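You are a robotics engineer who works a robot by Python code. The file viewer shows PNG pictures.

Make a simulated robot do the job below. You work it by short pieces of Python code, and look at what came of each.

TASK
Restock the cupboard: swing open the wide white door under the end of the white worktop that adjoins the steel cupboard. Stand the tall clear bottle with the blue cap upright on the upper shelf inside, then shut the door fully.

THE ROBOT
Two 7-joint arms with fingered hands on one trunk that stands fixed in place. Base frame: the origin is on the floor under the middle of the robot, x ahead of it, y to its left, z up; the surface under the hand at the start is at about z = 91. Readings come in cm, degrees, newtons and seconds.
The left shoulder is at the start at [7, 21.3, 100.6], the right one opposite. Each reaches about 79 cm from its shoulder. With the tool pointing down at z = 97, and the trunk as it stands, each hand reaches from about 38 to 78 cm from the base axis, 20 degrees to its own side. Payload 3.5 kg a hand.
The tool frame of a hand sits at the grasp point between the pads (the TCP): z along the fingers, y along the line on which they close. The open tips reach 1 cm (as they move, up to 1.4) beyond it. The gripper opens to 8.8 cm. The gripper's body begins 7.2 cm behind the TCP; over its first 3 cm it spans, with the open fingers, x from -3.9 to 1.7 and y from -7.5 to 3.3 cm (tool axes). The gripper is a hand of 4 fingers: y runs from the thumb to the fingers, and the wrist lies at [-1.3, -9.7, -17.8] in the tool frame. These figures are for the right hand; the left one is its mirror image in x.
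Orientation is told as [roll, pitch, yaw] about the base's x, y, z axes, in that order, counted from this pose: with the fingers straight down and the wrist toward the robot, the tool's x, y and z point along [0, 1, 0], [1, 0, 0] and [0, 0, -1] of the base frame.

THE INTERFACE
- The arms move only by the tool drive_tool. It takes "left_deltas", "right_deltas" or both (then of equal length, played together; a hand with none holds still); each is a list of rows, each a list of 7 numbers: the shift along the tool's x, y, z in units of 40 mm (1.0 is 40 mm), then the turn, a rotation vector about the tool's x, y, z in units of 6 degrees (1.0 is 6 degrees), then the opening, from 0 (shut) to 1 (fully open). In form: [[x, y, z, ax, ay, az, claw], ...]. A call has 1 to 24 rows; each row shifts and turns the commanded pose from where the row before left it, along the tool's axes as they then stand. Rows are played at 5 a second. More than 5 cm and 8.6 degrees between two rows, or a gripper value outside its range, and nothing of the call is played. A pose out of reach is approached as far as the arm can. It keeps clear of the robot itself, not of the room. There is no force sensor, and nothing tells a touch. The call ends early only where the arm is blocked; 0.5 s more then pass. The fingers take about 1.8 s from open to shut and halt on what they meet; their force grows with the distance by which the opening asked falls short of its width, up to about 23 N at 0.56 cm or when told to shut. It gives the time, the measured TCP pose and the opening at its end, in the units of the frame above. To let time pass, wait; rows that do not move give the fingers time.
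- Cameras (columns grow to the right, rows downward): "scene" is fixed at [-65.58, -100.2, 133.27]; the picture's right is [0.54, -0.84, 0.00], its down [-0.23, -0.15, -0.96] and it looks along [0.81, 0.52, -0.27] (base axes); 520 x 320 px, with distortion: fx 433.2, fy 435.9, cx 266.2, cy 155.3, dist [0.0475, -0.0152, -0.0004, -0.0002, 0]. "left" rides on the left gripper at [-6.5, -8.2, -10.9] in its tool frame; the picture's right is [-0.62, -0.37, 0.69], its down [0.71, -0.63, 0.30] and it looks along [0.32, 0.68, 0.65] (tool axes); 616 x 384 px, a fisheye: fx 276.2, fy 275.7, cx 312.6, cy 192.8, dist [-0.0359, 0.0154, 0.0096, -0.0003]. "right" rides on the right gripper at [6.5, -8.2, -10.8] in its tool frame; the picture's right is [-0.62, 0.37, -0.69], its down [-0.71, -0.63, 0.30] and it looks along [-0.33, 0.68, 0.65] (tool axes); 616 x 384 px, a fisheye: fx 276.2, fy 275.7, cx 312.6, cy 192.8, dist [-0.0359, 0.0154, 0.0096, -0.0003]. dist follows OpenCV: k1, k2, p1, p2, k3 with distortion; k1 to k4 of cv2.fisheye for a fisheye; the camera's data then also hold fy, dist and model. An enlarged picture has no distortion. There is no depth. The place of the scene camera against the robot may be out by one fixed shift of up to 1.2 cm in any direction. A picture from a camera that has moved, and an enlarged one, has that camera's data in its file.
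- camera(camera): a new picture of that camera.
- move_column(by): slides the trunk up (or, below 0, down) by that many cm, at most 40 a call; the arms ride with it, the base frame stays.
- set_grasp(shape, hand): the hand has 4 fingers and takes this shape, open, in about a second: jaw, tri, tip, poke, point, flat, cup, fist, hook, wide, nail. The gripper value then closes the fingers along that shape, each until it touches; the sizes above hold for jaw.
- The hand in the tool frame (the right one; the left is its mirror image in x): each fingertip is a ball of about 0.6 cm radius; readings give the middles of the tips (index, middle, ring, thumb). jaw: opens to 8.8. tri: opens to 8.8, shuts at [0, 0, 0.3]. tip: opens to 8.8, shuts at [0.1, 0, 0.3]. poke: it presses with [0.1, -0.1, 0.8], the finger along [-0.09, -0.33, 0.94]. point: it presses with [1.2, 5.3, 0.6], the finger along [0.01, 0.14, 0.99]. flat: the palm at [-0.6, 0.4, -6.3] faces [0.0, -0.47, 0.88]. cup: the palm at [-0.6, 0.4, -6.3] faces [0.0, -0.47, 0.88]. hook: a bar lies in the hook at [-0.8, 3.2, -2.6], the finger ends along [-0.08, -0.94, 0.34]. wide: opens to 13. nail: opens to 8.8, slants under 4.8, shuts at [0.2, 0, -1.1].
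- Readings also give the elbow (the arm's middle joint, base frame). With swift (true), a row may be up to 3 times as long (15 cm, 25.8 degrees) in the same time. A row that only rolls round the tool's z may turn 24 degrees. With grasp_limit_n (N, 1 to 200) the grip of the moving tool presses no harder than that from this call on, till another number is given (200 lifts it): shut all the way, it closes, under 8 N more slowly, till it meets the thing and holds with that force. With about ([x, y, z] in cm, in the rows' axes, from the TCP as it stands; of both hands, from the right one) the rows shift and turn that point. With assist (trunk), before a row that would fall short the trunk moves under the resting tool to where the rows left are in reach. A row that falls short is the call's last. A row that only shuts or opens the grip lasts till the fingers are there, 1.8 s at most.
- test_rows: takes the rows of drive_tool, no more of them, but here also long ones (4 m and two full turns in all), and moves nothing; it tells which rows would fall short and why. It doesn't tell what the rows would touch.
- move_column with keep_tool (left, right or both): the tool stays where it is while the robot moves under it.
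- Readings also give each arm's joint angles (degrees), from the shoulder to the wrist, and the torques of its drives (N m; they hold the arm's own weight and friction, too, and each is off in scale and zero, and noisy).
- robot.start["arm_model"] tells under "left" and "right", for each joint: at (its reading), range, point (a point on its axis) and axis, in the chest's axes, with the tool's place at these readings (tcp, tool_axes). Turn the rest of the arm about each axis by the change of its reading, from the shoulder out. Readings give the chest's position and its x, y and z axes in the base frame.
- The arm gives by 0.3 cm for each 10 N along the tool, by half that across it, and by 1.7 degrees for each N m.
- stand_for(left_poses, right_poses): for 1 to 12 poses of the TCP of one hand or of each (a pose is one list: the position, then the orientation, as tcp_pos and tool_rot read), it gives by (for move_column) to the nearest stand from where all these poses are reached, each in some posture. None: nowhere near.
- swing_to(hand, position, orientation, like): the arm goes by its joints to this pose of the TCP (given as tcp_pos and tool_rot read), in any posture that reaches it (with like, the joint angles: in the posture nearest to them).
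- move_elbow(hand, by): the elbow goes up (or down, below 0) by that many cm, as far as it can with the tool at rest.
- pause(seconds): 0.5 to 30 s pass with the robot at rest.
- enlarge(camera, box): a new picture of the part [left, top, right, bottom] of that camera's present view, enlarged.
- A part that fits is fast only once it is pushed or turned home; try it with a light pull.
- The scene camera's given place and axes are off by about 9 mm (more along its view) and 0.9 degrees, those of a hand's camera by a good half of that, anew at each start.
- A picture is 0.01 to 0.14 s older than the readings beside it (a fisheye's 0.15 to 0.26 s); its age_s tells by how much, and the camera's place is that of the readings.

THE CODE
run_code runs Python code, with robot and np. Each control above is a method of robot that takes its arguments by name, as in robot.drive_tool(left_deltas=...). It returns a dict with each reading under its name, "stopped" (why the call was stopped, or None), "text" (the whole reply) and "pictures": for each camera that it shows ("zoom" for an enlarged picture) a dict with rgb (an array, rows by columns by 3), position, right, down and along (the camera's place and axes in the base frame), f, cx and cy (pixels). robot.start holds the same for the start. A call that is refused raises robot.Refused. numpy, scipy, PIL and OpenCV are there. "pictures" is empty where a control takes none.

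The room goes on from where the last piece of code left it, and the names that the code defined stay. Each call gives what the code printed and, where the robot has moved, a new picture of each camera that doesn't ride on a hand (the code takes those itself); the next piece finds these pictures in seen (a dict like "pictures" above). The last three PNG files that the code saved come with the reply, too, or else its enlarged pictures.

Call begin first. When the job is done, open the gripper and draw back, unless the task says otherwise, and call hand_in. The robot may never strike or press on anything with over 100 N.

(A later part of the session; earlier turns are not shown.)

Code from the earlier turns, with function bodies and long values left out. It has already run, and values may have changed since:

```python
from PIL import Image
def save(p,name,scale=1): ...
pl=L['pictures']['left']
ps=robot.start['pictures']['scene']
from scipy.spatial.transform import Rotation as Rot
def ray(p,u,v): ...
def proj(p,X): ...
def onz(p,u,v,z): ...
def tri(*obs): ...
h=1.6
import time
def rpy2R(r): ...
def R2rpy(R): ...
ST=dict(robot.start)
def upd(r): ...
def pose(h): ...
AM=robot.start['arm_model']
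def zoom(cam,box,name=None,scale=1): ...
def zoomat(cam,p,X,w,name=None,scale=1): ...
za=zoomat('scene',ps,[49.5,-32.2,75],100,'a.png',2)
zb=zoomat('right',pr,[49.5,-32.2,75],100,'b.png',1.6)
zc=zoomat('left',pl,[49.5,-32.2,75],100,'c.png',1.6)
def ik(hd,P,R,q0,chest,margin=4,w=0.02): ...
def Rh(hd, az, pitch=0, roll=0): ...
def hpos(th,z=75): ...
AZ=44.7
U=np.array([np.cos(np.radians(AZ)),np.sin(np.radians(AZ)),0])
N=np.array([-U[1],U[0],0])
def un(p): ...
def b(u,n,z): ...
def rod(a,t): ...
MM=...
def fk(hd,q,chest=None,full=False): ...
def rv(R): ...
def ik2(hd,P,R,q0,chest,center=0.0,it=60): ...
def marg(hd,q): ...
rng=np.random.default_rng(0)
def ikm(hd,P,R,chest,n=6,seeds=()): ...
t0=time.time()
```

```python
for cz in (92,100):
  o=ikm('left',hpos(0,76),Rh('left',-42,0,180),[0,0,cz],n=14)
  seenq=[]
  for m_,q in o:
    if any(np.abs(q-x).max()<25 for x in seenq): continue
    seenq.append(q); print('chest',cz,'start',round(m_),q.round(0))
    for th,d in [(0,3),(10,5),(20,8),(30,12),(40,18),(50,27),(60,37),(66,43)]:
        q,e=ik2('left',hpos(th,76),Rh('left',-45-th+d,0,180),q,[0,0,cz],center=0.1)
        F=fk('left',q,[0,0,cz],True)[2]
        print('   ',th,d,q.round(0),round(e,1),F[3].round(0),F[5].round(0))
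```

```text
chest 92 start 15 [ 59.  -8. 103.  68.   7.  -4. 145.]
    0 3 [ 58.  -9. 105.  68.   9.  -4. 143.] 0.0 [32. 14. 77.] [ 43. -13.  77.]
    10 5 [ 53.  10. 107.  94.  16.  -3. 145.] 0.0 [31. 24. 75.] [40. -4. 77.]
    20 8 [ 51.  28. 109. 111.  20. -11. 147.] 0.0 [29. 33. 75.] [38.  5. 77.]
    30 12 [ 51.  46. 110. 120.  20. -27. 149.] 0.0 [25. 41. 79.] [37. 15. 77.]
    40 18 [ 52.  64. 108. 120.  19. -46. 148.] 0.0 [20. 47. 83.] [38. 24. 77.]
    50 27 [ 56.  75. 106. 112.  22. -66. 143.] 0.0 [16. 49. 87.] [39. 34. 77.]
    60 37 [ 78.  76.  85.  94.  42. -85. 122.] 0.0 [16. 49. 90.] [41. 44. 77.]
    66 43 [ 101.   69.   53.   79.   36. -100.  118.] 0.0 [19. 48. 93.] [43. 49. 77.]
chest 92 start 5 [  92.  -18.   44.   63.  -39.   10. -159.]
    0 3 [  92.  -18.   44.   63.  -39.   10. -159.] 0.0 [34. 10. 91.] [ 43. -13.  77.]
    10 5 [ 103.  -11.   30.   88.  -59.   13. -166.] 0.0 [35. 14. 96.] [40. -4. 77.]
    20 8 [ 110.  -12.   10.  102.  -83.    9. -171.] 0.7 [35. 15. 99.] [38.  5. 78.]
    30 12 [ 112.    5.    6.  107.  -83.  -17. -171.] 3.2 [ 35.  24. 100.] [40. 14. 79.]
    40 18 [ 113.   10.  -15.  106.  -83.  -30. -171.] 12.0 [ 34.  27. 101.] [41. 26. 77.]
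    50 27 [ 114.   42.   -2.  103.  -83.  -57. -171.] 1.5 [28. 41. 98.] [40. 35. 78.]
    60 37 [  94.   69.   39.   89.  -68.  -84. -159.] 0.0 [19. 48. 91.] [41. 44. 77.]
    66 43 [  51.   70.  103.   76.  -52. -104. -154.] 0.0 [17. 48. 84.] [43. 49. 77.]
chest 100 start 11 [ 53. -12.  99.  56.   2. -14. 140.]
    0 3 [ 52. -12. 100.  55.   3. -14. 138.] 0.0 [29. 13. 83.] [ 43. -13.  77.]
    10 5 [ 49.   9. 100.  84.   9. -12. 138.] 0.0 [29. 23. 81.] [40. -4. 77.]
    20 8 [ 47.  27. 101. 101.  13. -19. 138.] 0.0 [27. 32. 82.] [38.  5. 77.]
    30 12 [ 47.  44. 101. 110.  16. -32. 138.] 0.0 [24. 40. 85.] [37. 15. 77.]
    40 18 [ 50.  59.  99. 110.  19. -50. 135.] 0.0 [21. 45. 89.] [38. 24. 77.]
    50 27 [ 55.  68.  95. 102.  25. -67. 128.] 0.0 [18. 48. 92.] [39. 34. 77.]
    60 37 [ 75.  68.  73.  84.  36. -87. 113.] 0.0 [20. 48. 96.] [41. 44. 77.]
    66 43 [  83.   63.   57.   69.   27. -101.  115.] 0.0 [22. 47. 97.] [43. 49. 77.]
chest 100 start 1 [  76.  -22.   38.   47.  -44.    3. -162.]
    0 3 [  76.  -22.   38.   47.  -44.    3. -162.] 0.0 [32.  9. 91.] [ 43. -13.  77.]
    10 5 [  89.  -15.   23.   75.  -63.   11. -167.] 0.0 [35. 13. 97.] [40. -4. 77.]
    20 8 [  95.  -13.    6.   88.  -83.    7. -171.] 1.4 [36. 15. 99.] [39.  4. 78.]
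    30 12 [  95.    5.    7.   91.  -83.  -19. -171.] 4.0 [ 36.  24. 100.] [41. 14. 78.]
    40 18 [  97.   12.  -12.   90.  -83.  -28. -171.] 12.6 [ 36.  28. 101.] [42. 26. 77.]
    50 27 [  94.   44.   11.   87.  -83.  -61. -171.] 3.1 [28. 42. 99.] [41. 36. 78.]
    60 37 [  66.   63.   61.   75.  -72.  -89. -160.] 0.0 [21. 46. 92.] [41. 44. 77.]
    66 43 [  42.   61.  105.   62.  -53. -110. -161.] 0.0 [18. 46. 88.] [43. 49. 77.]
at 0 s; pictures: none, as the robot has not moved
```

```python
def show(hd=None):
    for x in ([hd] if hd else ['left','right']):
        print(x,'pos',ST[x+'_tcp_pos'],'rot',ST[x+'_tool_rot'],'w',ST[x+'_grip_width'],'q',ST[x+'_joint angles'],'elb',ST[x+'_elbow'],'tq',ST[x+'_joint torques'])
    print('chest',ST['chest position'],'stopped',ST.get('stopped'),'clock',ST['clock'])
def simswing(hd,q1,n=10):
    q0=np.array(ST[hd+'_joint angles'])
    for t in np.linspace(0,1,n+1):
        p,Rr,F,_=fk(hd,q0+(q1-q0)*t,None,True); print(round(t,1),'tcp',p.round(0),'un',un(p).round(0),'elb',F[3].round(0),'wr',F[5].round(0))
Pt=np.array([39,-10,79.]); Rt=Rh('left',-45,0,180)
q,e=ik2('left',Pt,Rt,[47,27,101,101,13,-19,138],ST['chest position'],center=0.1); print(q,e)
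simswing('left',q)
print(R2rpy(Rt))
```

```text
[ 41.6   38.36 102.85 117.95   4.93  -4.91 138.57] 2.4613922385709617e-14
0.0 tcp [ 48.   2. 121.] un [ 36. -32. 121.] elb [ 16.  13. 128.] wr [ 38.   4. 139.]
0.1 tcp [ 52.   0. 111.] un [ 37. -36. 111.] elb [ 22.  15. 126.] wr [ 46.   4. 130.]
0.2 tcp [ 52.  -3. 101.] un [ 35. -39. 101.] elb [ 27.  18. 122.] wr [ 50.   3. 120.]
0.3 tcp [51. -7. 93.] un [ 31. -40.  93.] elb [ 31.  20. 118.] wr [ 52.   3. 111.]
0.4 tcp [ 47. -10.  87.] un [ 27. -41.  87.] elb [ 34.  23. 113.] wr [ 51.   2. 103.]
0.5 tcp [ 44. -13.  83.] un [ 22. -40.  83.] elb [ 36.  25. 107.] wr [49.  2. 96.]
0.6 tcp [ 41. -15.  82.] un [ 19. -40.  82.] elb [ 36.  28. 101.] wr [46.  2. 91.]
0.7 tcp [ 40. -16.  81.] un [ 17. -39.  81.] elb [35. 30. 95.] wr [43.  3. 87.]
0.8 tcp [ 39. -15.  81.] un [ 17. -38.  81.] elb [32. 33. 90.] wr [40.  5. 84.]
0.9 tcp [ 39. -13.  80.] un [ 18. -37.  80.] elb [28. 35. 85.] wr [37.  7. 82.]
1.0 tcp [ 39. -10.  79.] un [ 21. -35.  79.] elb [24. 37. 82.] wr [33.  9. 80.]
[  90.    0. -135.]
at 0 s; pictures: none, as the robot has not moved
```

```python
def swing(hd,P,R,like=None):
    kw=dict(hand=hd,position=[float(x) for x in P],orientation=[float(x) for x in R2rpy(R)])
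    if like is not None: kw['like']=[float(x) for x in like]
    r=upd(robot.swing_to(**kw)); show(hd); return r
def cam(c,name=None,scale=1.6):
    p=robot.camera(camera=c)['pictures'][c]
    if name: save(p,name,scale)
    return p
r=swing('left',Pt,Rt,q)
r=upd(robot.move_column(by=-6)); show()
robot.pause(seconds=0.5)
pl1=cam('left','l.png')
```

```text
left pos [38.97, -9.92, 78.97] rot [90.1, 0.0, -135.0] w 8.78 q [43.9, 38.9, 99.6, 118.6, 2.1, -4.6, 139.1] elb [24.35, 37.73, 82.96] tq [9.0, 1.57, 4.68, 3.83, -1.25, -0.46, -0.01]
chest [0.25, -0.08, 100.5] stopped None clock 5.0
left pos [38.98, -9.99, 73.19] rot [90.1, 0.0, -135.0] w 8.78 q [43.6, 38.8, 99.9, 118.4, 2.4, -4.8, 138.9] elb [24.28, 37.88, 77.1] tq [9.01, 0.79, 4.57, 3.51, -1.29, -0.58, -0.03]
right pos [41.26, -38.07, 113.62] rot [0.1, 0.0, -0.1] w 8.78 q [169.8, 1.8, -61.0, 67.5, -82.3, -50.3, 28.8] elb [13.52, -24.52, 123.63] tq [7.01, -5.98, -1.2, -4.86, 0.36, 0.53, -0.04]
chest [0.24, -0.05, 94.73] stopped None clock 6.2
at 7 s; pictures: scene, l.png
```

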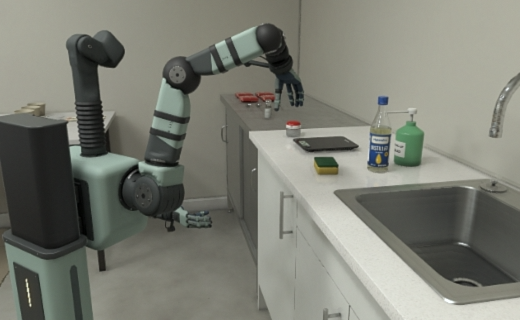

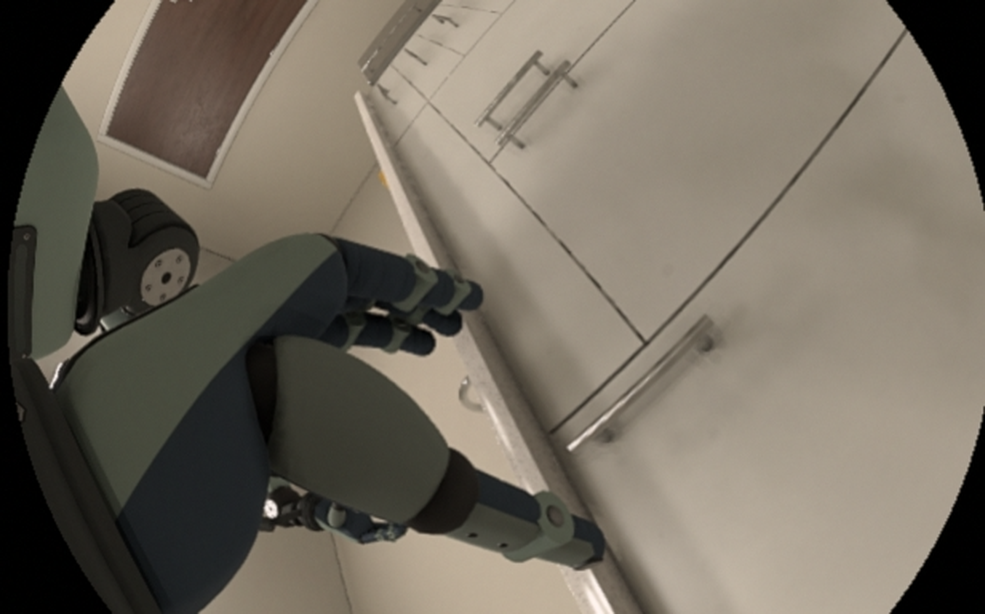

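```python
CMD={}
def rows_for(hd,targets,grip,step=2.5,ang=5,start=None):
    p,R=start if start is not None else pose(hd); rows=[]
    for (P1,R1) in targets:
        P1=np.array(P1,float); w=rv(R.T@R1); n=int(max(1,np.ceil(max(np.linalg.norm(P1-p)/step,np.degrees(np.linalg.norm(w))/ang)-1e-6)))
        dp=(P1-p)/n; dR=Rot.from_rotvec(w/n).as_matrix()
        for i in range(n):
            rows.append([float(x) for x in np.r_[R.T@dp/4,np.degrees(w/n)/6,grip]]); R=R@dR
        p=P1
    return rows
def test(hd,targets,grip=1,**k):
    rows=rows_for(hd,targets,grip,**k); r=robot.test_rows(**{hd+'_deltas':rows}); print(r['text']); return r
def go(hd,targets,grip,step=2.5,ang=5,quiet=False,**kw):
    rows=rows_for(hd,targets,grip,step,ang)
    for i in range(0,len(rows),24):
        r=upd(robot.drive_tool(**{hd+'_deltas':rows[i:i+24]},**kw))
        if r['stopped']: print('STOPPED',r['stopped']); print(r['text']); break
    p,R=pose(hd); P1,R1=targets[-1]
    if not quiet: show(hd)
    print('err',p-P1,round(np.degrees(np.linalg.norm(rv(R.T@R1))),2))
    return r
def grip(hd,g,n=1,**kw):
    r=upd(robot.drive_tool(**{hd+'_deltas':[[0,0,0,0,0,0,g]]*n},**kw)); show(hd); return r
zd=zoomat('left',pl1,[49.5,-32.2,75],140,'a.png',1.5)
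Rg=Rh('left',-43,0,180)
Pg=np.array([49.5,-32.2,75.0])
test('left',[(Pg-8*Rg[:,2],Rg),(Pg+1.5*Rg[:,2],Rg)])
r=go('left',[(Pg-8*Rg[:,2],Rg)],0.6)
print(r['text'])
robot.pause(seconds=0.5)
pl2=cam('left','l.png')
ze=zoomat('left',pl2,[49.5,-32.2,75],260,'b.png',1.5)
```

```text
every row is in reach
left fingertips at the last pose, as now bent (base frame): [[47.4, -36.9, 74.3], [47.4, -37.1, 75.7], [47.2, -36.9, 77.1], [54.1, -29.6, 74.8]]
left pos [43.54, -26.72, 74.84] rot [89.8, 0.0, -133.2] w 5.4 q [50.5, 5.6, 99.5, 91.0, 3.2, 2.9, 140.7] elb [30.5, 21.19, 75.9] tq [11.66, -2.99, 5.3, 3.9, -1.21, -0.43, 0.0]
chest [0.26, -0.07, 94.55] stopped None clock 8.7
err [-0.11  0.02 -0.16] 0.28
clock: 8.7
left_tcp_pos: [43.54, -26.72, 74.84]
left_tool_rot: [89.8, 0.0, -133.2]
left_grip_width: 5.4
left_shape: jaw
left_fingertips: [[-0.55, 3.15, 0.47], [0.89, 3.31, 0.26], [2.32, 3.2, -0.01], [0.02, -3.34, 0.32]]
left_joint angles: [50.5, 5.6, 99.5, 91.0, 3.2, 2.9, 140.7]
left_joint torques: [11.66, -2.99, 5.3, 3.9, -1.21, -0.43, 0.0]
left_elbow: [30.5, 21.19, 75.9]
right_tcp_pos: [41.3, -38.08, 113.58]
right_tool_rot: [0.1, 0.0, -0.1]
right_grip_width: 8.78
right_shape: jaw
right_fingertips: [[0.51, 4.92, 0.24], [-0.94, 5.01, 0.34], [-2.3, 4.97, -0.09], [0.04, -4.98, 0.08]]
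right_joint angles: [170.0, 2.2, -60.4, 66.6, -82.5, -51.0, 29.5]
right_joint torques: [8.12, -5.39, -0.7, -5.34, 0.29, 0.46, -0.04]
right_elbow: [13.34, -24.83, 122.99]
left joints allow a turn about the tool's z of: [110.0, -60.0]
trunk travel left (down, up): [-50.9, 33.1]
chest position: [0.26, -0.07, 94.55]
chest axes: [[1.0, 0.0, -0.0025], [0.0, 1.0, 0.001], [0.0025, -0.001, 1.0]]
at 9 s; pictures: scene, a.png, l.png, b.png
```

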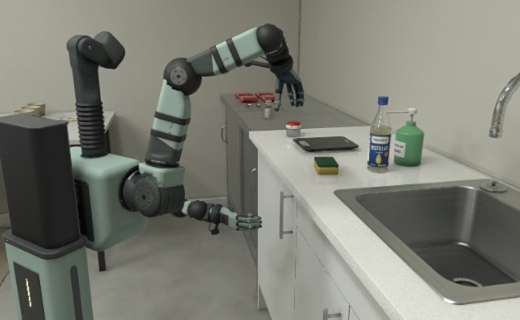

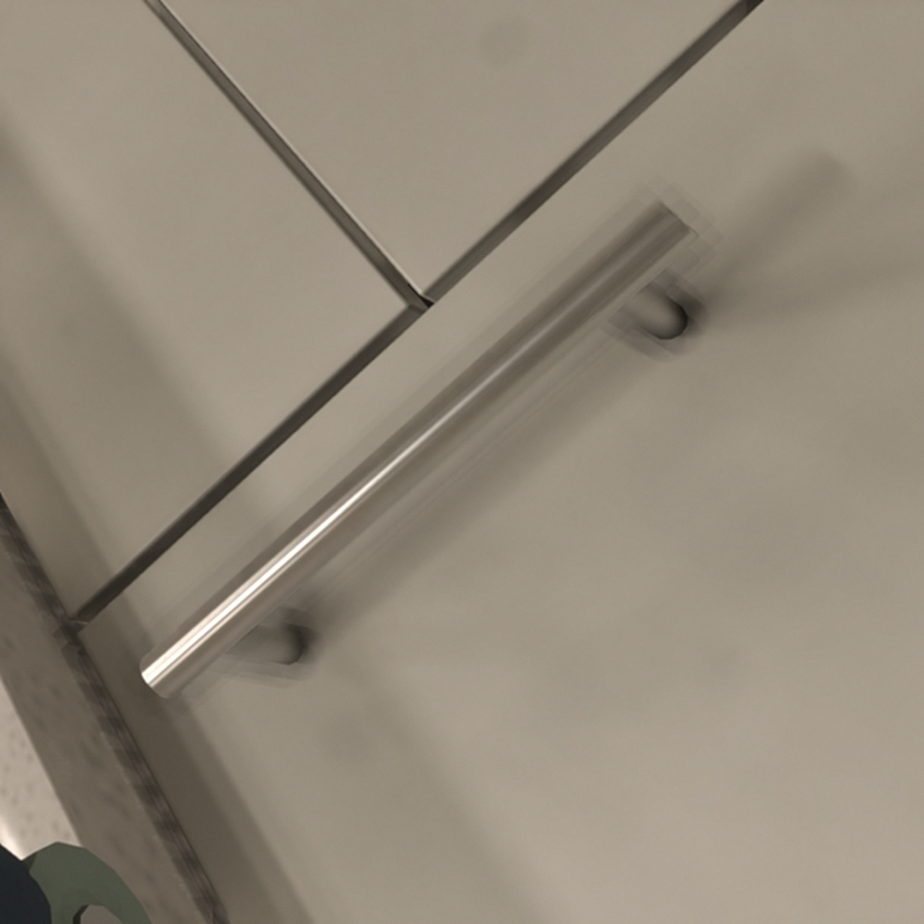

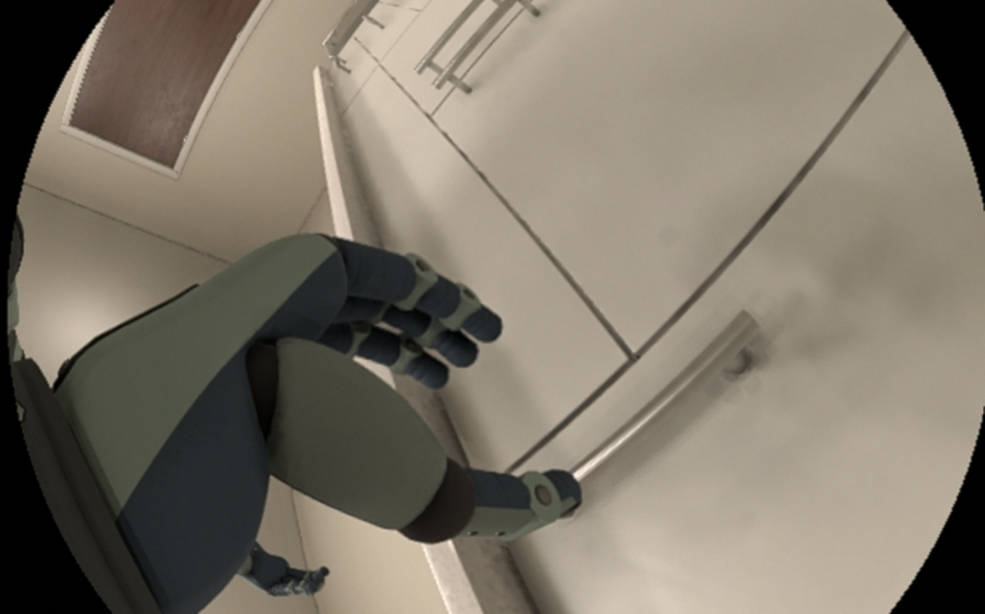

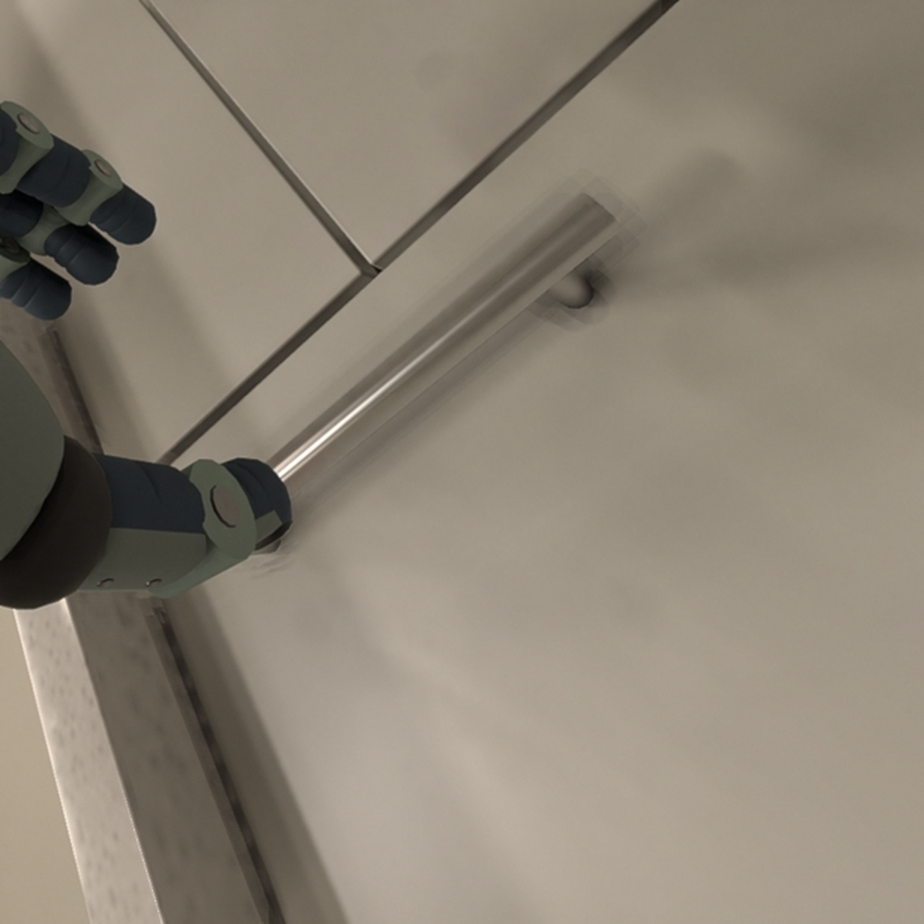

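```python
k=1.5
ob=[(zd,678/k,217/k),(ze,601/k,207/k),(zb,516/h,501/h),(zc,682/h,936/h)]
print('bot',tri(*ob), tri(*ob,(za,511/2,568/2)))
ot=[(zd,156/k,678/k),(zb,675/h,371/h),(zc,766/h,823/h)]
print('top',tri(*ot), tri(*ot,(za,518/2,82/2)))
op=[(zd,668/k,320/k),(ze,576/k,290/k),(zb,675/h,481/h),(zc,680/h,889/h)]
print('post',tri(*op),un(tri(*op)[0]))
og=[(zd,425/k,305/k),(ze,375/k,270/k),(zc,826/h,836/h)]
print('gap',tri(*og),un(tri(*og)[0]))
print(un(tri(*ob)[0]),un(tri(*ot)[0]))
zf=zoom('scene',[200,170,320,250],'a.png',2)
print(proj(zf,pose('left')[0])*2, proj(zf,tri(*ob)[0])*2,proj(zf,tri(*ot)[0])*2)
p,R=pose('left')
for t in ST['left_fingertips']: print(proj(zf,p+R@t)*2)
```

```text
bot (array([ 49.92, -32.2 ,  67.23]), [0.19, 0.32, 0.1, 0.6]) (array([ 49.81, -32.16,  66.97]), [0.36, 0.44, 0.24, 0.58, 0.79])
top (array([ 49.66, -32.19,  84.38]), [0.31, 0.16, 0.46]) (array([ 49.61, -32.18,  83.86]), [0.54, 0.38, 0.5, 0.71])
post (array([ 52.51, -34.74,  69.22]), [0.22, 0.35, 0.22, 0.72]) [ 12.89 -61.62  69.22]
gap (array([ 49.22, -38.54,  73.51]), [0.34, 0.38, 0.72]) [  7.87 -62.01  73.51]
[ 12.83 -58.    67.23] [ 12.66 -57.81  84.38]
[506.59 381.3 ] [700.93 525.56] [701.67 141.88]
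[535.82 424.33]
[531.64 393.15]
[524.38 359.4 ]
[496.06 348.15]
at 9 s; pictures: a.png
```

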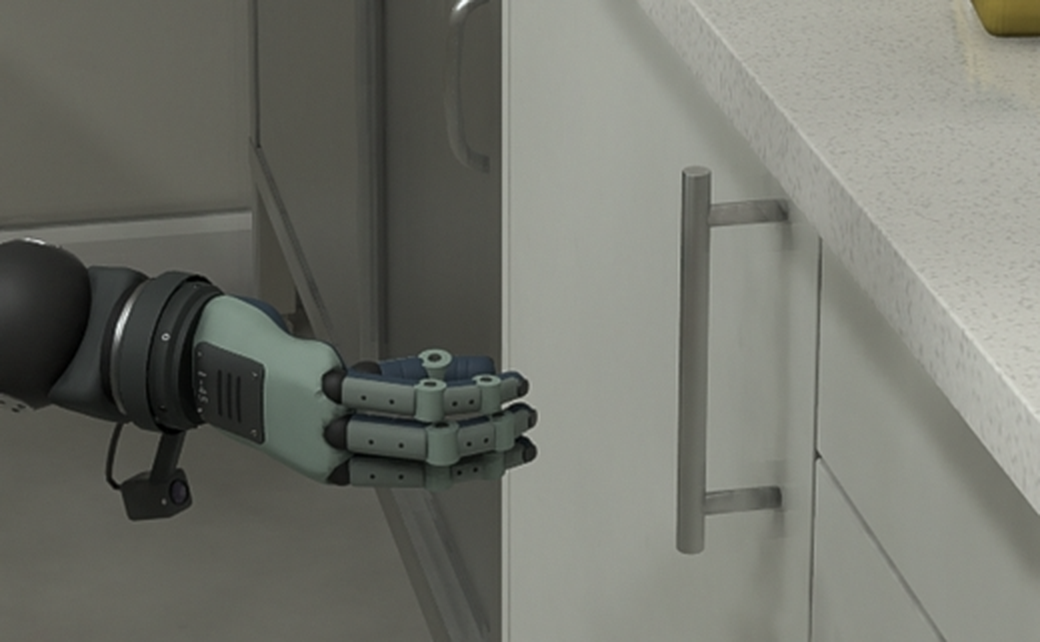

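```python
def onn(p,u,v,n):
    o,d=ray(p,u,v); return o+d*(n-o@N)/(d@N)
im=Image.fromarray(pl['rgb']).crop((300,130,460,230)).resize((1280,800),Image.BICUBIC); im.save('c.png')
hb=np.array([49.7,-32.15])
Pg=np.array([49.7,-32.15,75.2])
r=go('left',[(Pg+1.0*Rg[:,2],Rg)],0.6,step=1.5)
pl3=cam('left','l.png')
zf=zoom('scene',[220,170,340,250],'a.png',2)
```

```text
left pos [50.61, -32.89, 75.05] rot [89.8, 0.0, -132.8] w 5.4 q [57.4, -10.8, 101.5, 60.3, 5.3, -10.3, 143.0] elb [31.23, 13.02, 79.69] tq [13.73, -4.05, 4.7, 3.6, -1.21, -0.37, 0.02]
chest [0.28, -0.12, 94.55] stopped None clock 11.2
err [ 0.18 -0.06 -0.15] 0.28
at 11 s; pictures: scene, c.png, l.png, a.png
```

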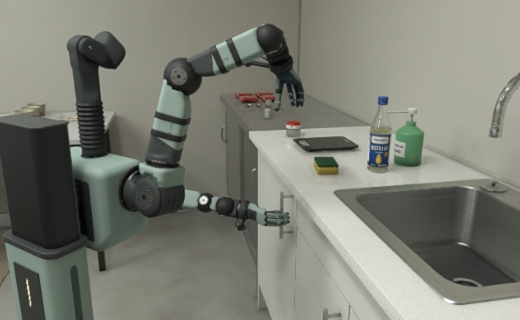

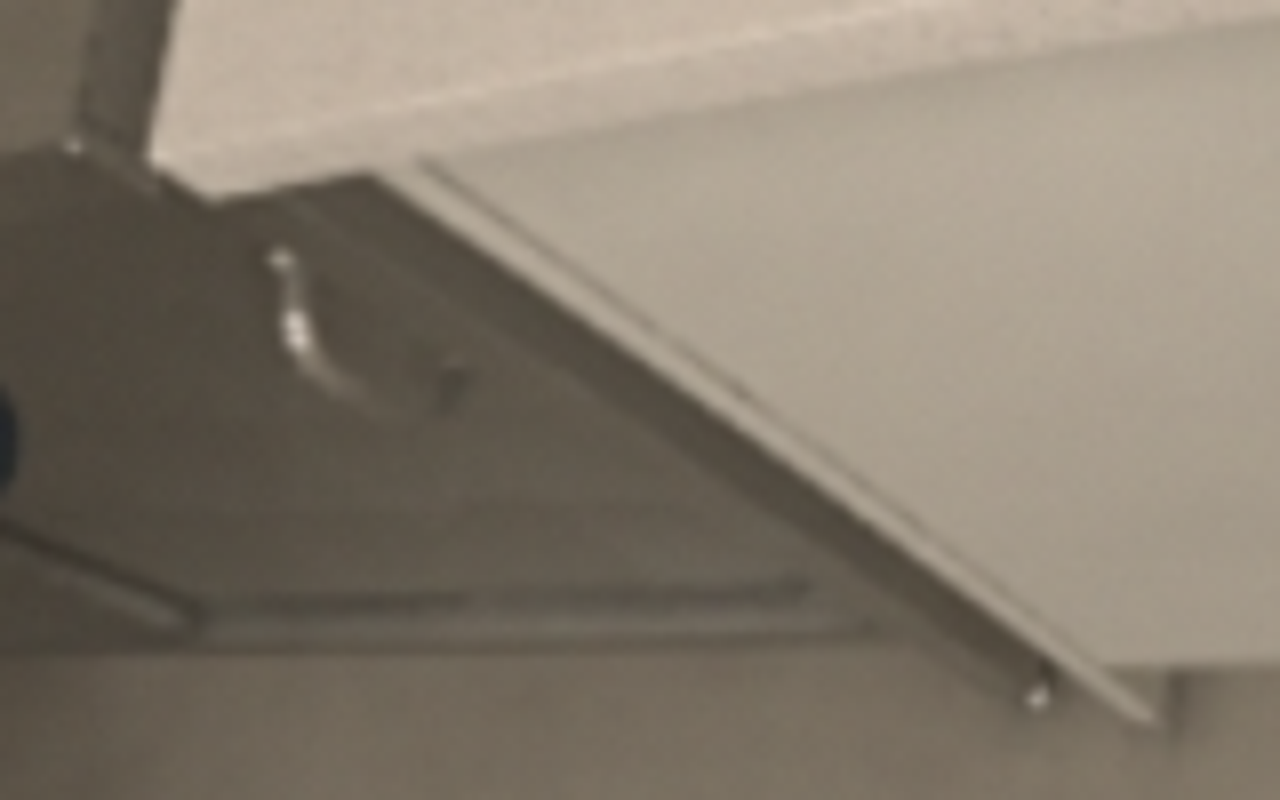

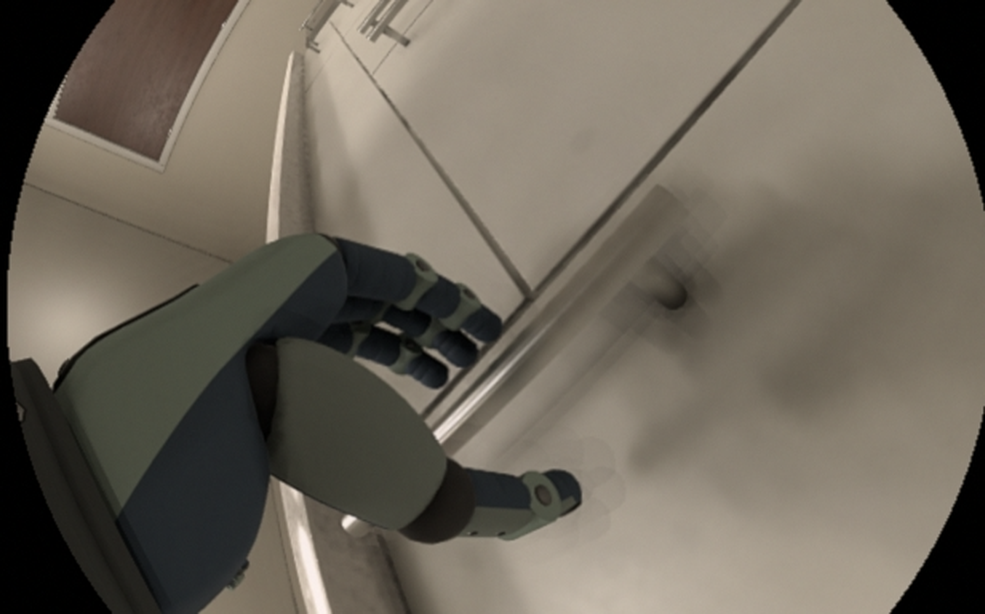

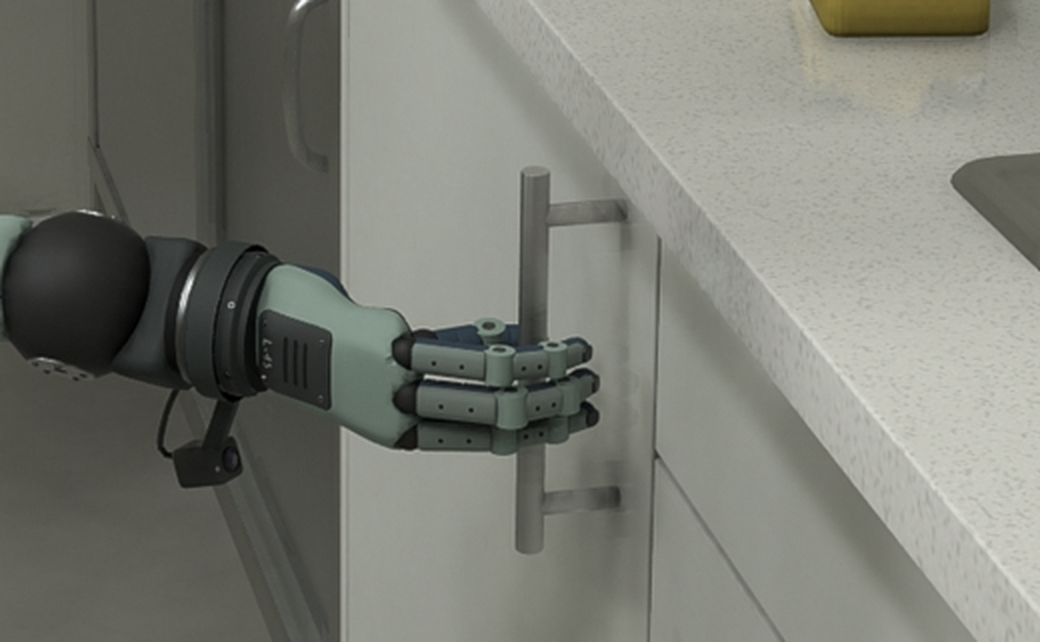

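```python
for (u,v) in [(425,160),(740,388),(1105,668)]:
    print(un(onn(pl,300+u/8-0.44,130+v/8-0.44,-61.7)))
r=grip('left',0.0)
print(ST['left_fingertips'])
r=upd(robot.pause(seconds=0.5)); show('left'); print(ST['left_fingertips'])
pl4=cam('left','l.png')
zf=zoom('scene',[220,170,340,250],'a.png',2)
```

```text
[ 67.98 -61.7   82.14]
[ 68.29 -61.7   60.56]
[ 68.84 -61.7   14.88]
left pos [50.63, -32.79, 75.02] rot [89.8, 0.1, -132.8] w 0.01 q [57.4, -10.8, 101.5, 60.3, 5.4, -10.2, 143.0] elb [31.34, 12.99, 79.61] tq [13.91, -3.36, 4.86, 2.22, -1.37, -0.17, 0.0]
chest [0.25, -0.19, 94.55] stopped None clock 13.5
[[-0.56, 0.51, 0.42], [0.89, 0.25, 0.24], [2.35, 0.41, 0.11], [-0.02, -0.66, 0.21]]
left pos [50.63, -32.85, 75.01] rot [89.7, 0.0, -132.7] w 0.01 q [57.5, -10.9, 101.5, 60.1, 5.4, -10.2, 143.1] elb [31.34, 12.99, 79.61] tq [13.29, -3.79, 4.29, 2.79, -0.9, -0.32, 0.04]
chest [0.27, -0.19, 94.55] stopped None clock 14.0
[[-0.62, 0.26, 0.26], [0.73, 0.02, 0.2], [2.3, 0.22, -0.04], [-0.08, -0.43, 0.07]]
at 14 s; pictures: scene, l.png, a.png
```

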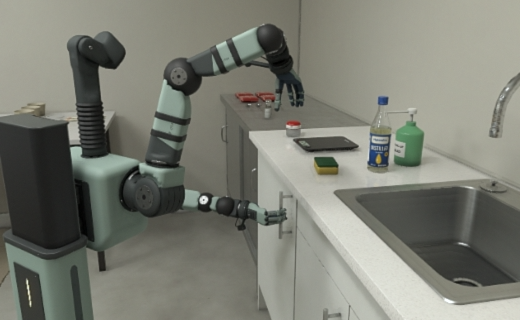

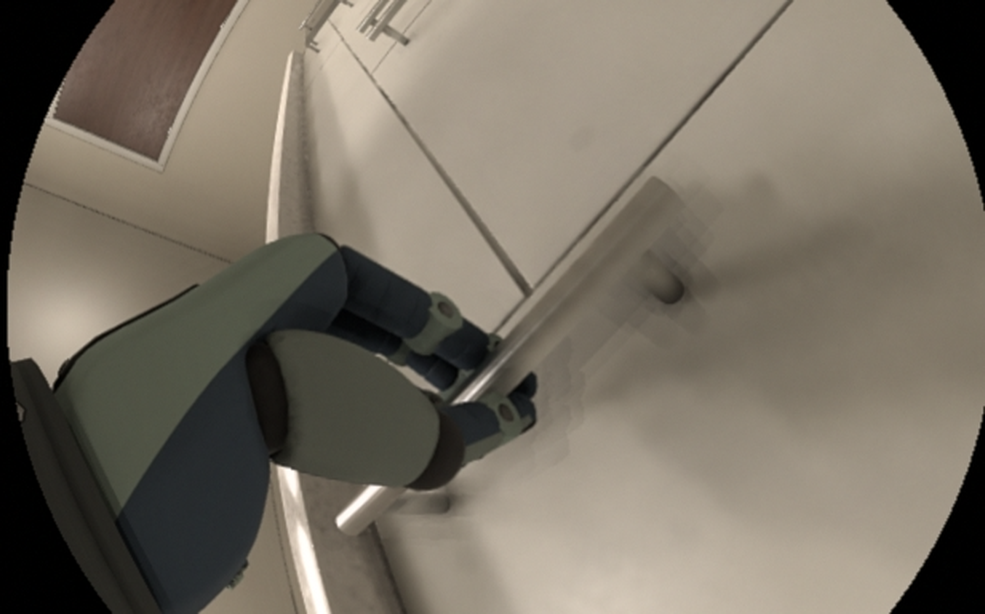

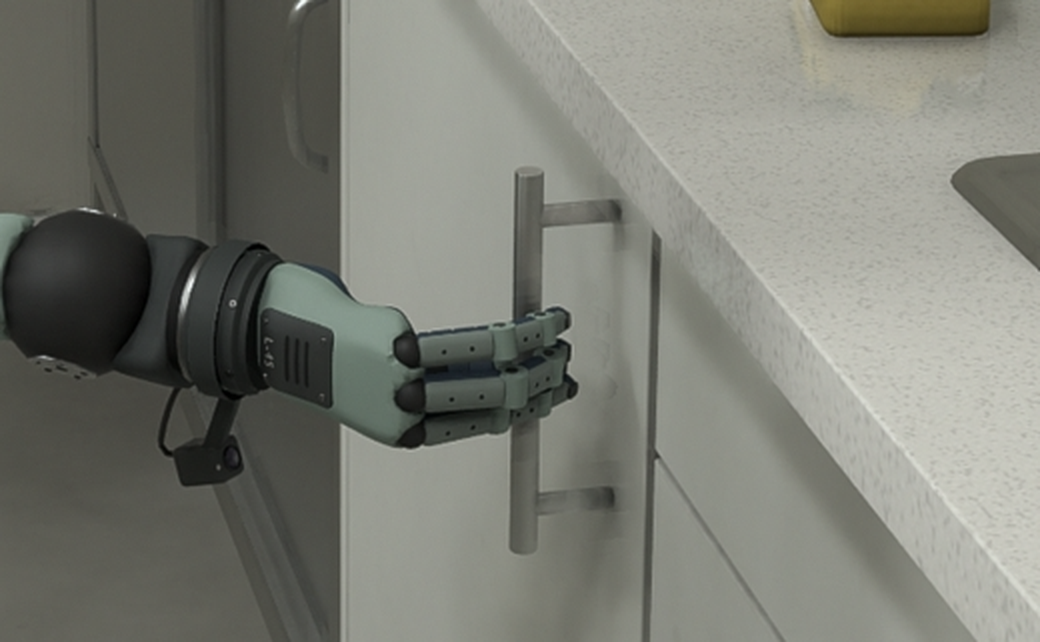

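```python
Hh=b(67.6,-62.3,0)[:2]
def dlt(th): return np.interp(th,[0,10,20,30,40,50,60,66],[2,4,7,11,17,26,36,42])
def doorpose(th,depth=1.4,z=75.1):
    R=Rh('left',-45-th+dlt(th),0,180); return hpos(th,z)+depth*R[:,2],R
test('left',[doorpose(t) for t in range(5,66,5)],0,step=10,ang=20)
for seg in ([1,2,3,4,6],[8,10,12,14,16,18,20]):
    r=go('left',[doorpose(t) for t in seg],0.0)
    print(ST['left_fingertips'])
pl5=cam('left','l.png')
```

```text
every row is in reach
left fingertips at the last pose, as now bent (base frame): [[42.4, 24.8, 74.3], [42.6, 25.0, 75.7], [42.3, 25.2, 77.2], [42.9, 25.3, 74.8]]
left pos [46.96, -28.53, 75.14] rot [90.1, 0.1, -137.8] w 0.01 q [55.9, 0.7, 100.9, 77.2, 7.9, -9.0, 143.8] elb [31.96, 18.66, 78.37] tq [13.48, -2.0, 5.85, 2.91, -1.53, -0.5, -0.05]
chest [0.26, -0.16, 94.55] stopped None clock 15.4
err [-0.21  0.05  0.04] 0.14
[[-0.43, 0.33, 0.22], [0.71, -0.01, 0.1], [2.16, 0.39, -0.03], [-0.08, -0.43, 0.07]]
left pos [40.7, -16.91, 75.13] rot [90.1, -0.1, -148.0] w 0.01 q [54.5, 25.0, 100.1, 102.6, 12.3, -16.8, 146.1] elb [30.17, 31.19, 78.66] tq [14.06, 1.21, 8.37, 0.44, -2.82, 0.24, -0.22]
chest [0.08, -0.01, 94.58] stopped None clock 17.2
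err [-0.17 -0.13  0.03] 0.14
[[-0.48, 0.42, 0.41], [0.98, -0.19, -0.06], [2.17, 0.06, -0.08], [0.05, -0.17, 0.07]]
at 17 s; pictures: scene, l.png
```

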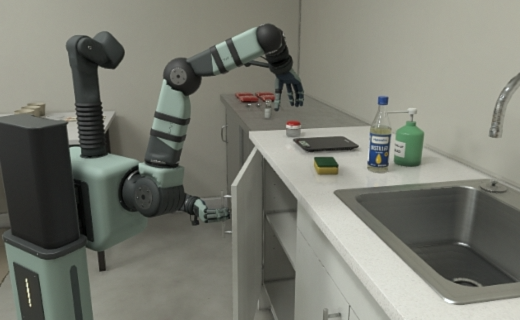

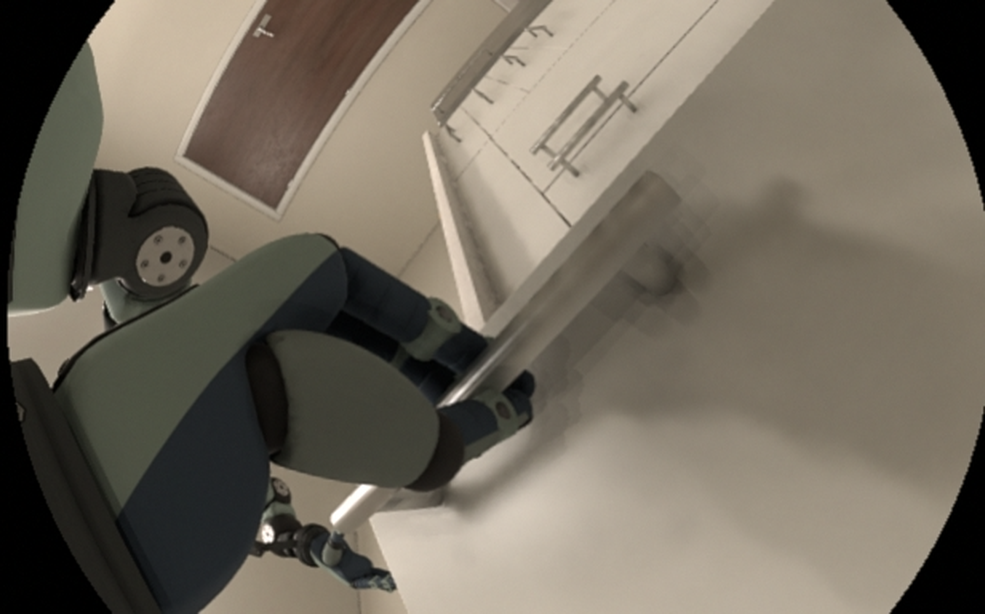

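```python
for seg in ([22,24,26,28,30],[32,34,36,38,40]):
    r=go('left',[doorpose(t) for t in seg],0.0)
    print(ST['left_fingertips'])
pl5=cam('left','l.png')
zf=zoom('scene',[170,120,370,320],'a.png',2)
```

```text
left pos [38.11, -7.44, 75.0] rot [90.0, -0.1, -154.0] w 0.01 q [54.2, 42.1, 100.5, 111.6, 14.9, -30.1, 145.6] elb [26.72, 38.75, 81.17] tq [12.4, 4.03, 7.01, -1.62, -2.04, 1.21, -0.14]
chest [0.12, -0.04, 94.59] stopped None clock 18.7
err [-0.15  0.14 -0.1 ] 0.1
[[-0.56, 0.43, 0.45], [0.98, -0.19, -0.06], [2.17, 0.05, -0.21], [-0.03, -0.05, -0.01]]
left pos [37.86, 1.74, 75.06] rot [90.1, -0.3, -158.0] w 0.01 q [54.7, 56.0, 101.7, 111.7, 18.8, -47.2, 142.9] elb [22.75, 44.34, 84.19] tq [11.55, 4.18, 7.12, -0.67, -2.25, 0.89, -0.25]
chest [0.22, 0.07, 94.72] stopped None clock 20.2
err [ 0.53 -0.21 -0.04] 0.32
[[-0.47, 0.14, 0.26], [1.04, -0.17, 0.13], [2.22, -0.29, -0.19], [0.11, 0.22, -0.08]]
at 20 s; pictures: scene, l.png, a.png
```

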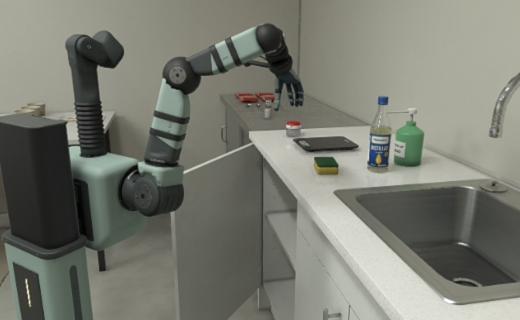

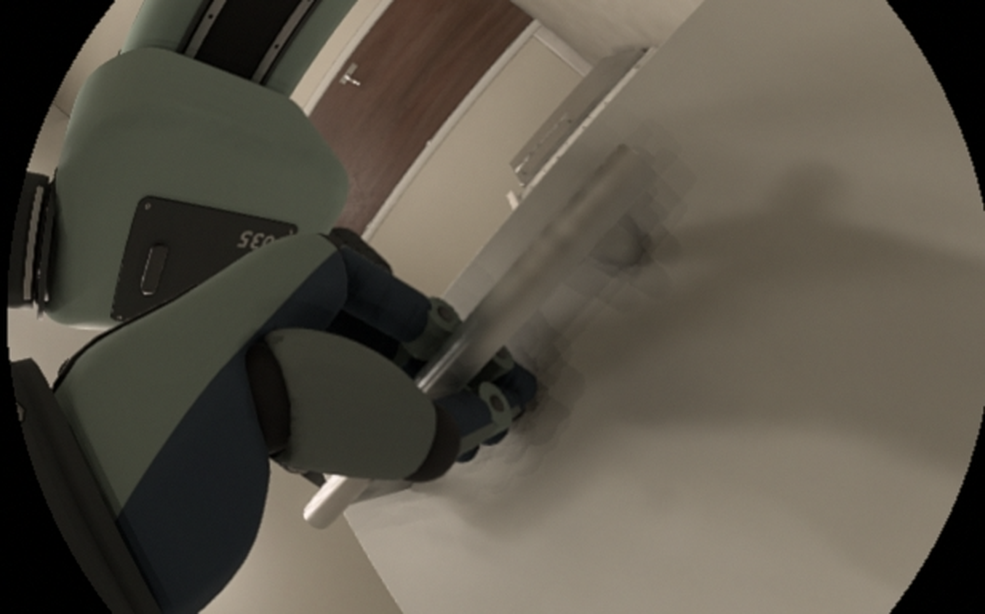

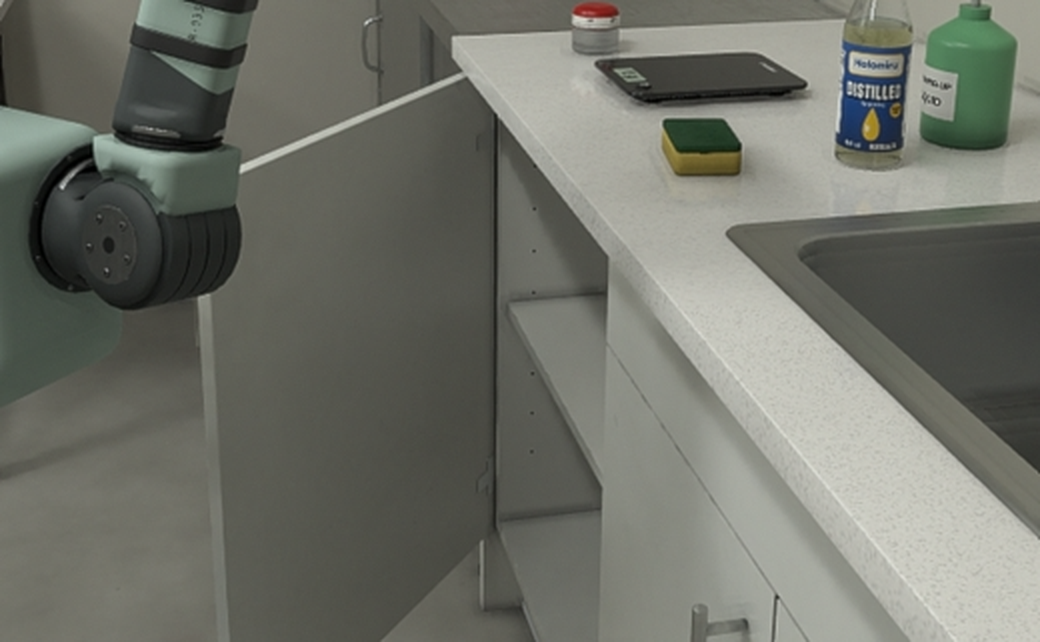

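```python
def barest(p,bot,top):
    a=onz(p,bot[0]/h,bot[1]/h,67.25); c=onz(p,top[0]/h,top[1]/h,84.3); return a,c
print('0',barest(pl4,(668,187),(348,525)))
a,c=barest(pl5,(633,155),(317,518)); print('40',a,c,hpos(40))
p,R=pose('left'); print(R.T@(c-p))
print('radius',np.linalg.norm(c[:2]-Hh),np.linalg.norm(hb-Hh))
zg=zoomat('scene',ps,[92,3,50],130,'a.png',2)
```

```text
0 (array([ 49.44, -29.57,  67.25]), array([ 49.62, -31.31,  84.3 ]))
40 [37.53  6.45 67.25] [36.88  5.04 84.3 ] [36.8   3.24 75.  ]
[ 9.25 -0.28 -3.41]
radius 55.01576891671269 55.07067423937858
at 20 s; pictures: a.png
```

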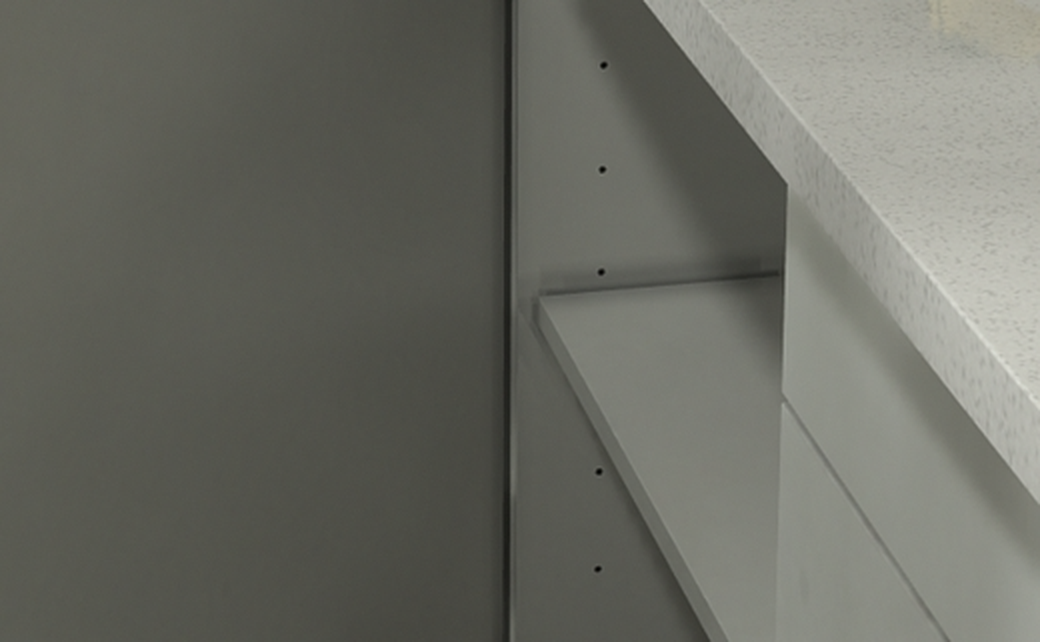

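```python
for seg in ([42,44,46,48],[50,52,54,56],[58,60,62,64]):
    r=go('left',[doorpose(t) for t in seg],0.0)
    print(ST['left_fingertips'])
    if r['stopped']: break
pl6=cam('left','l.png')
```

```text
left pos [37.9, 9.61, 75.32] rot [90.0, 0.4, -158.9] w 0.01 q [57.7, 66.0, 99.8, 108.6, 21.4, -60.7, 139.1] elb [19.67, 47.4, 87.36] tq [8.93, 3.97, 5.64, 1.62, -1.0, -0.41, 0.03]
chest [0.26, 0.05, 94.72] stopped None clock 22.1
err [0.06 0.01 0.22] 0.41
[[-0.47, 0.49, 0.45], [0.64, -0.22, 0.08], [2.22, -0.29, -0.19], [-0.2, 0.08, -0.05]]
left pos [39.54, 17.27, 75.09] rot [90.0, 0.4, -158.9] w 0.01 q [65.0, 70.3, 93.2, 98.0, 29.2, -75.2, 130.2] elb [18.48, 47.95, 89.6] tq [9.05, 3.87, 4.56, 1.48, -0.19, -0.75, 0.01]
chest [0.25, 0.12, 94.71] stopped None clock 23.3
err [ 0.11  0.15 -0.01] 0.41
[[-0.47, 0.49, 0.45], [0.64, -0.22, 0.08], [2.22, -0.29, -0.19], [-0.2, 0.08, -0.05]]
left pos [42.08, 24.46, 74.86] rot [90.2, -0.2, -159.1] w 0.01 q [84.0, 66.1, 69.6, 80.2, 35.6, -92.4, 118.4] elb [21.36, 47.45, 92.24] tq [10.67, 1.45, 4.88, -0.47, -0.36, -0.73, 0.01]
chest [0.25, 0.13, 94.71] stopped None clock 24.6
err [ 0.03  0.12 -0.24] 0.3
[[-0.47, 0.49, 0.45], [0.64, -0.22, 0.08], [2.22, -0.29, -0.19], [-0.2, 0.08, -0.05]]
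at 25 s; pictures: scene, l.png
```

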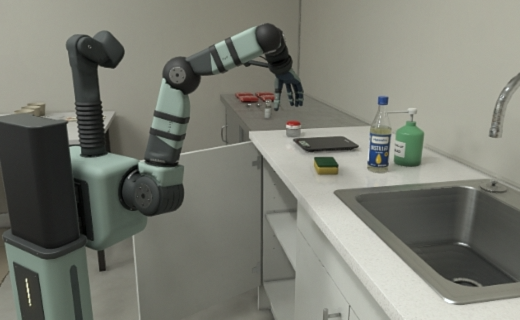

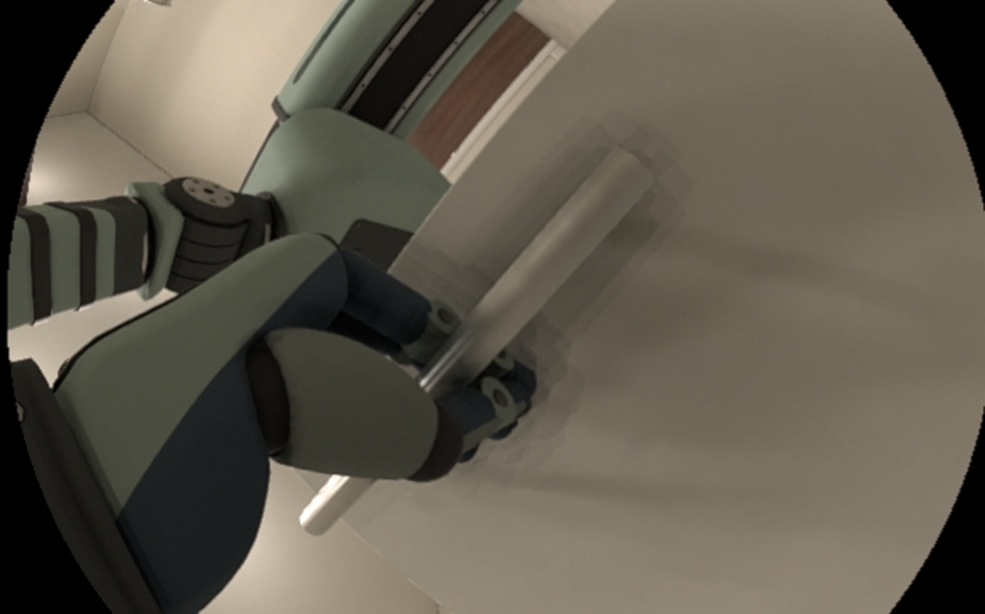

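```python
r=grip('left',0.2); print(ST['left_fingertips'])
def onu(p,u,v,uu):
    o,d=ray(p,u,v); return o+d*(uu-o@U)/(d@U)
print('shelf corner',un(onu(zg,540/2,297/2,66.3)),'far',un(onu(zg,778/2,275/2,66.3)),'side front',un(onu(zg,515/2,300/2,66.3)))
print('floor corner',un(onu(zf,499/2,522/2,66.3)))
pr2=cam('right','r.png')
zb1=zoom('scene',[340,85,440,185],'a.png',2)
zb2=zoomat('right',pr2,[66,-58,100],260,'b.png',1.5)
```

```text
left pos [42.04, 24.46, 74.88] rot [90.2, -0.1, -159.0] w 1.65 q [83.8, 66.3, 69.8, 80.3, 35.5, -92.2, 118.5] elb [21.36, 47.45, 92.24] tq [10.75, 1.27, 5.15, -0.36, -0.39, -0.62, -0.01]
chest [0.22, 0.12, 94.71] stopped None clock 25.7
[[-0.55, 1.48, 0.36], [0.94, 1.49, 0.29], [2.3, 1.47, -0.04], [0.03, -1.65, 0.3]]
shelf corner [ 66.3  -63.76  51.79] far [ 66.3  -78.16  51.92] side front [ 66.3  -62.27  51.74]
floor corner [ 66.3  -62.28  16.17]
at 26 s; pictures: scene, r.png, a.png, b.png
```

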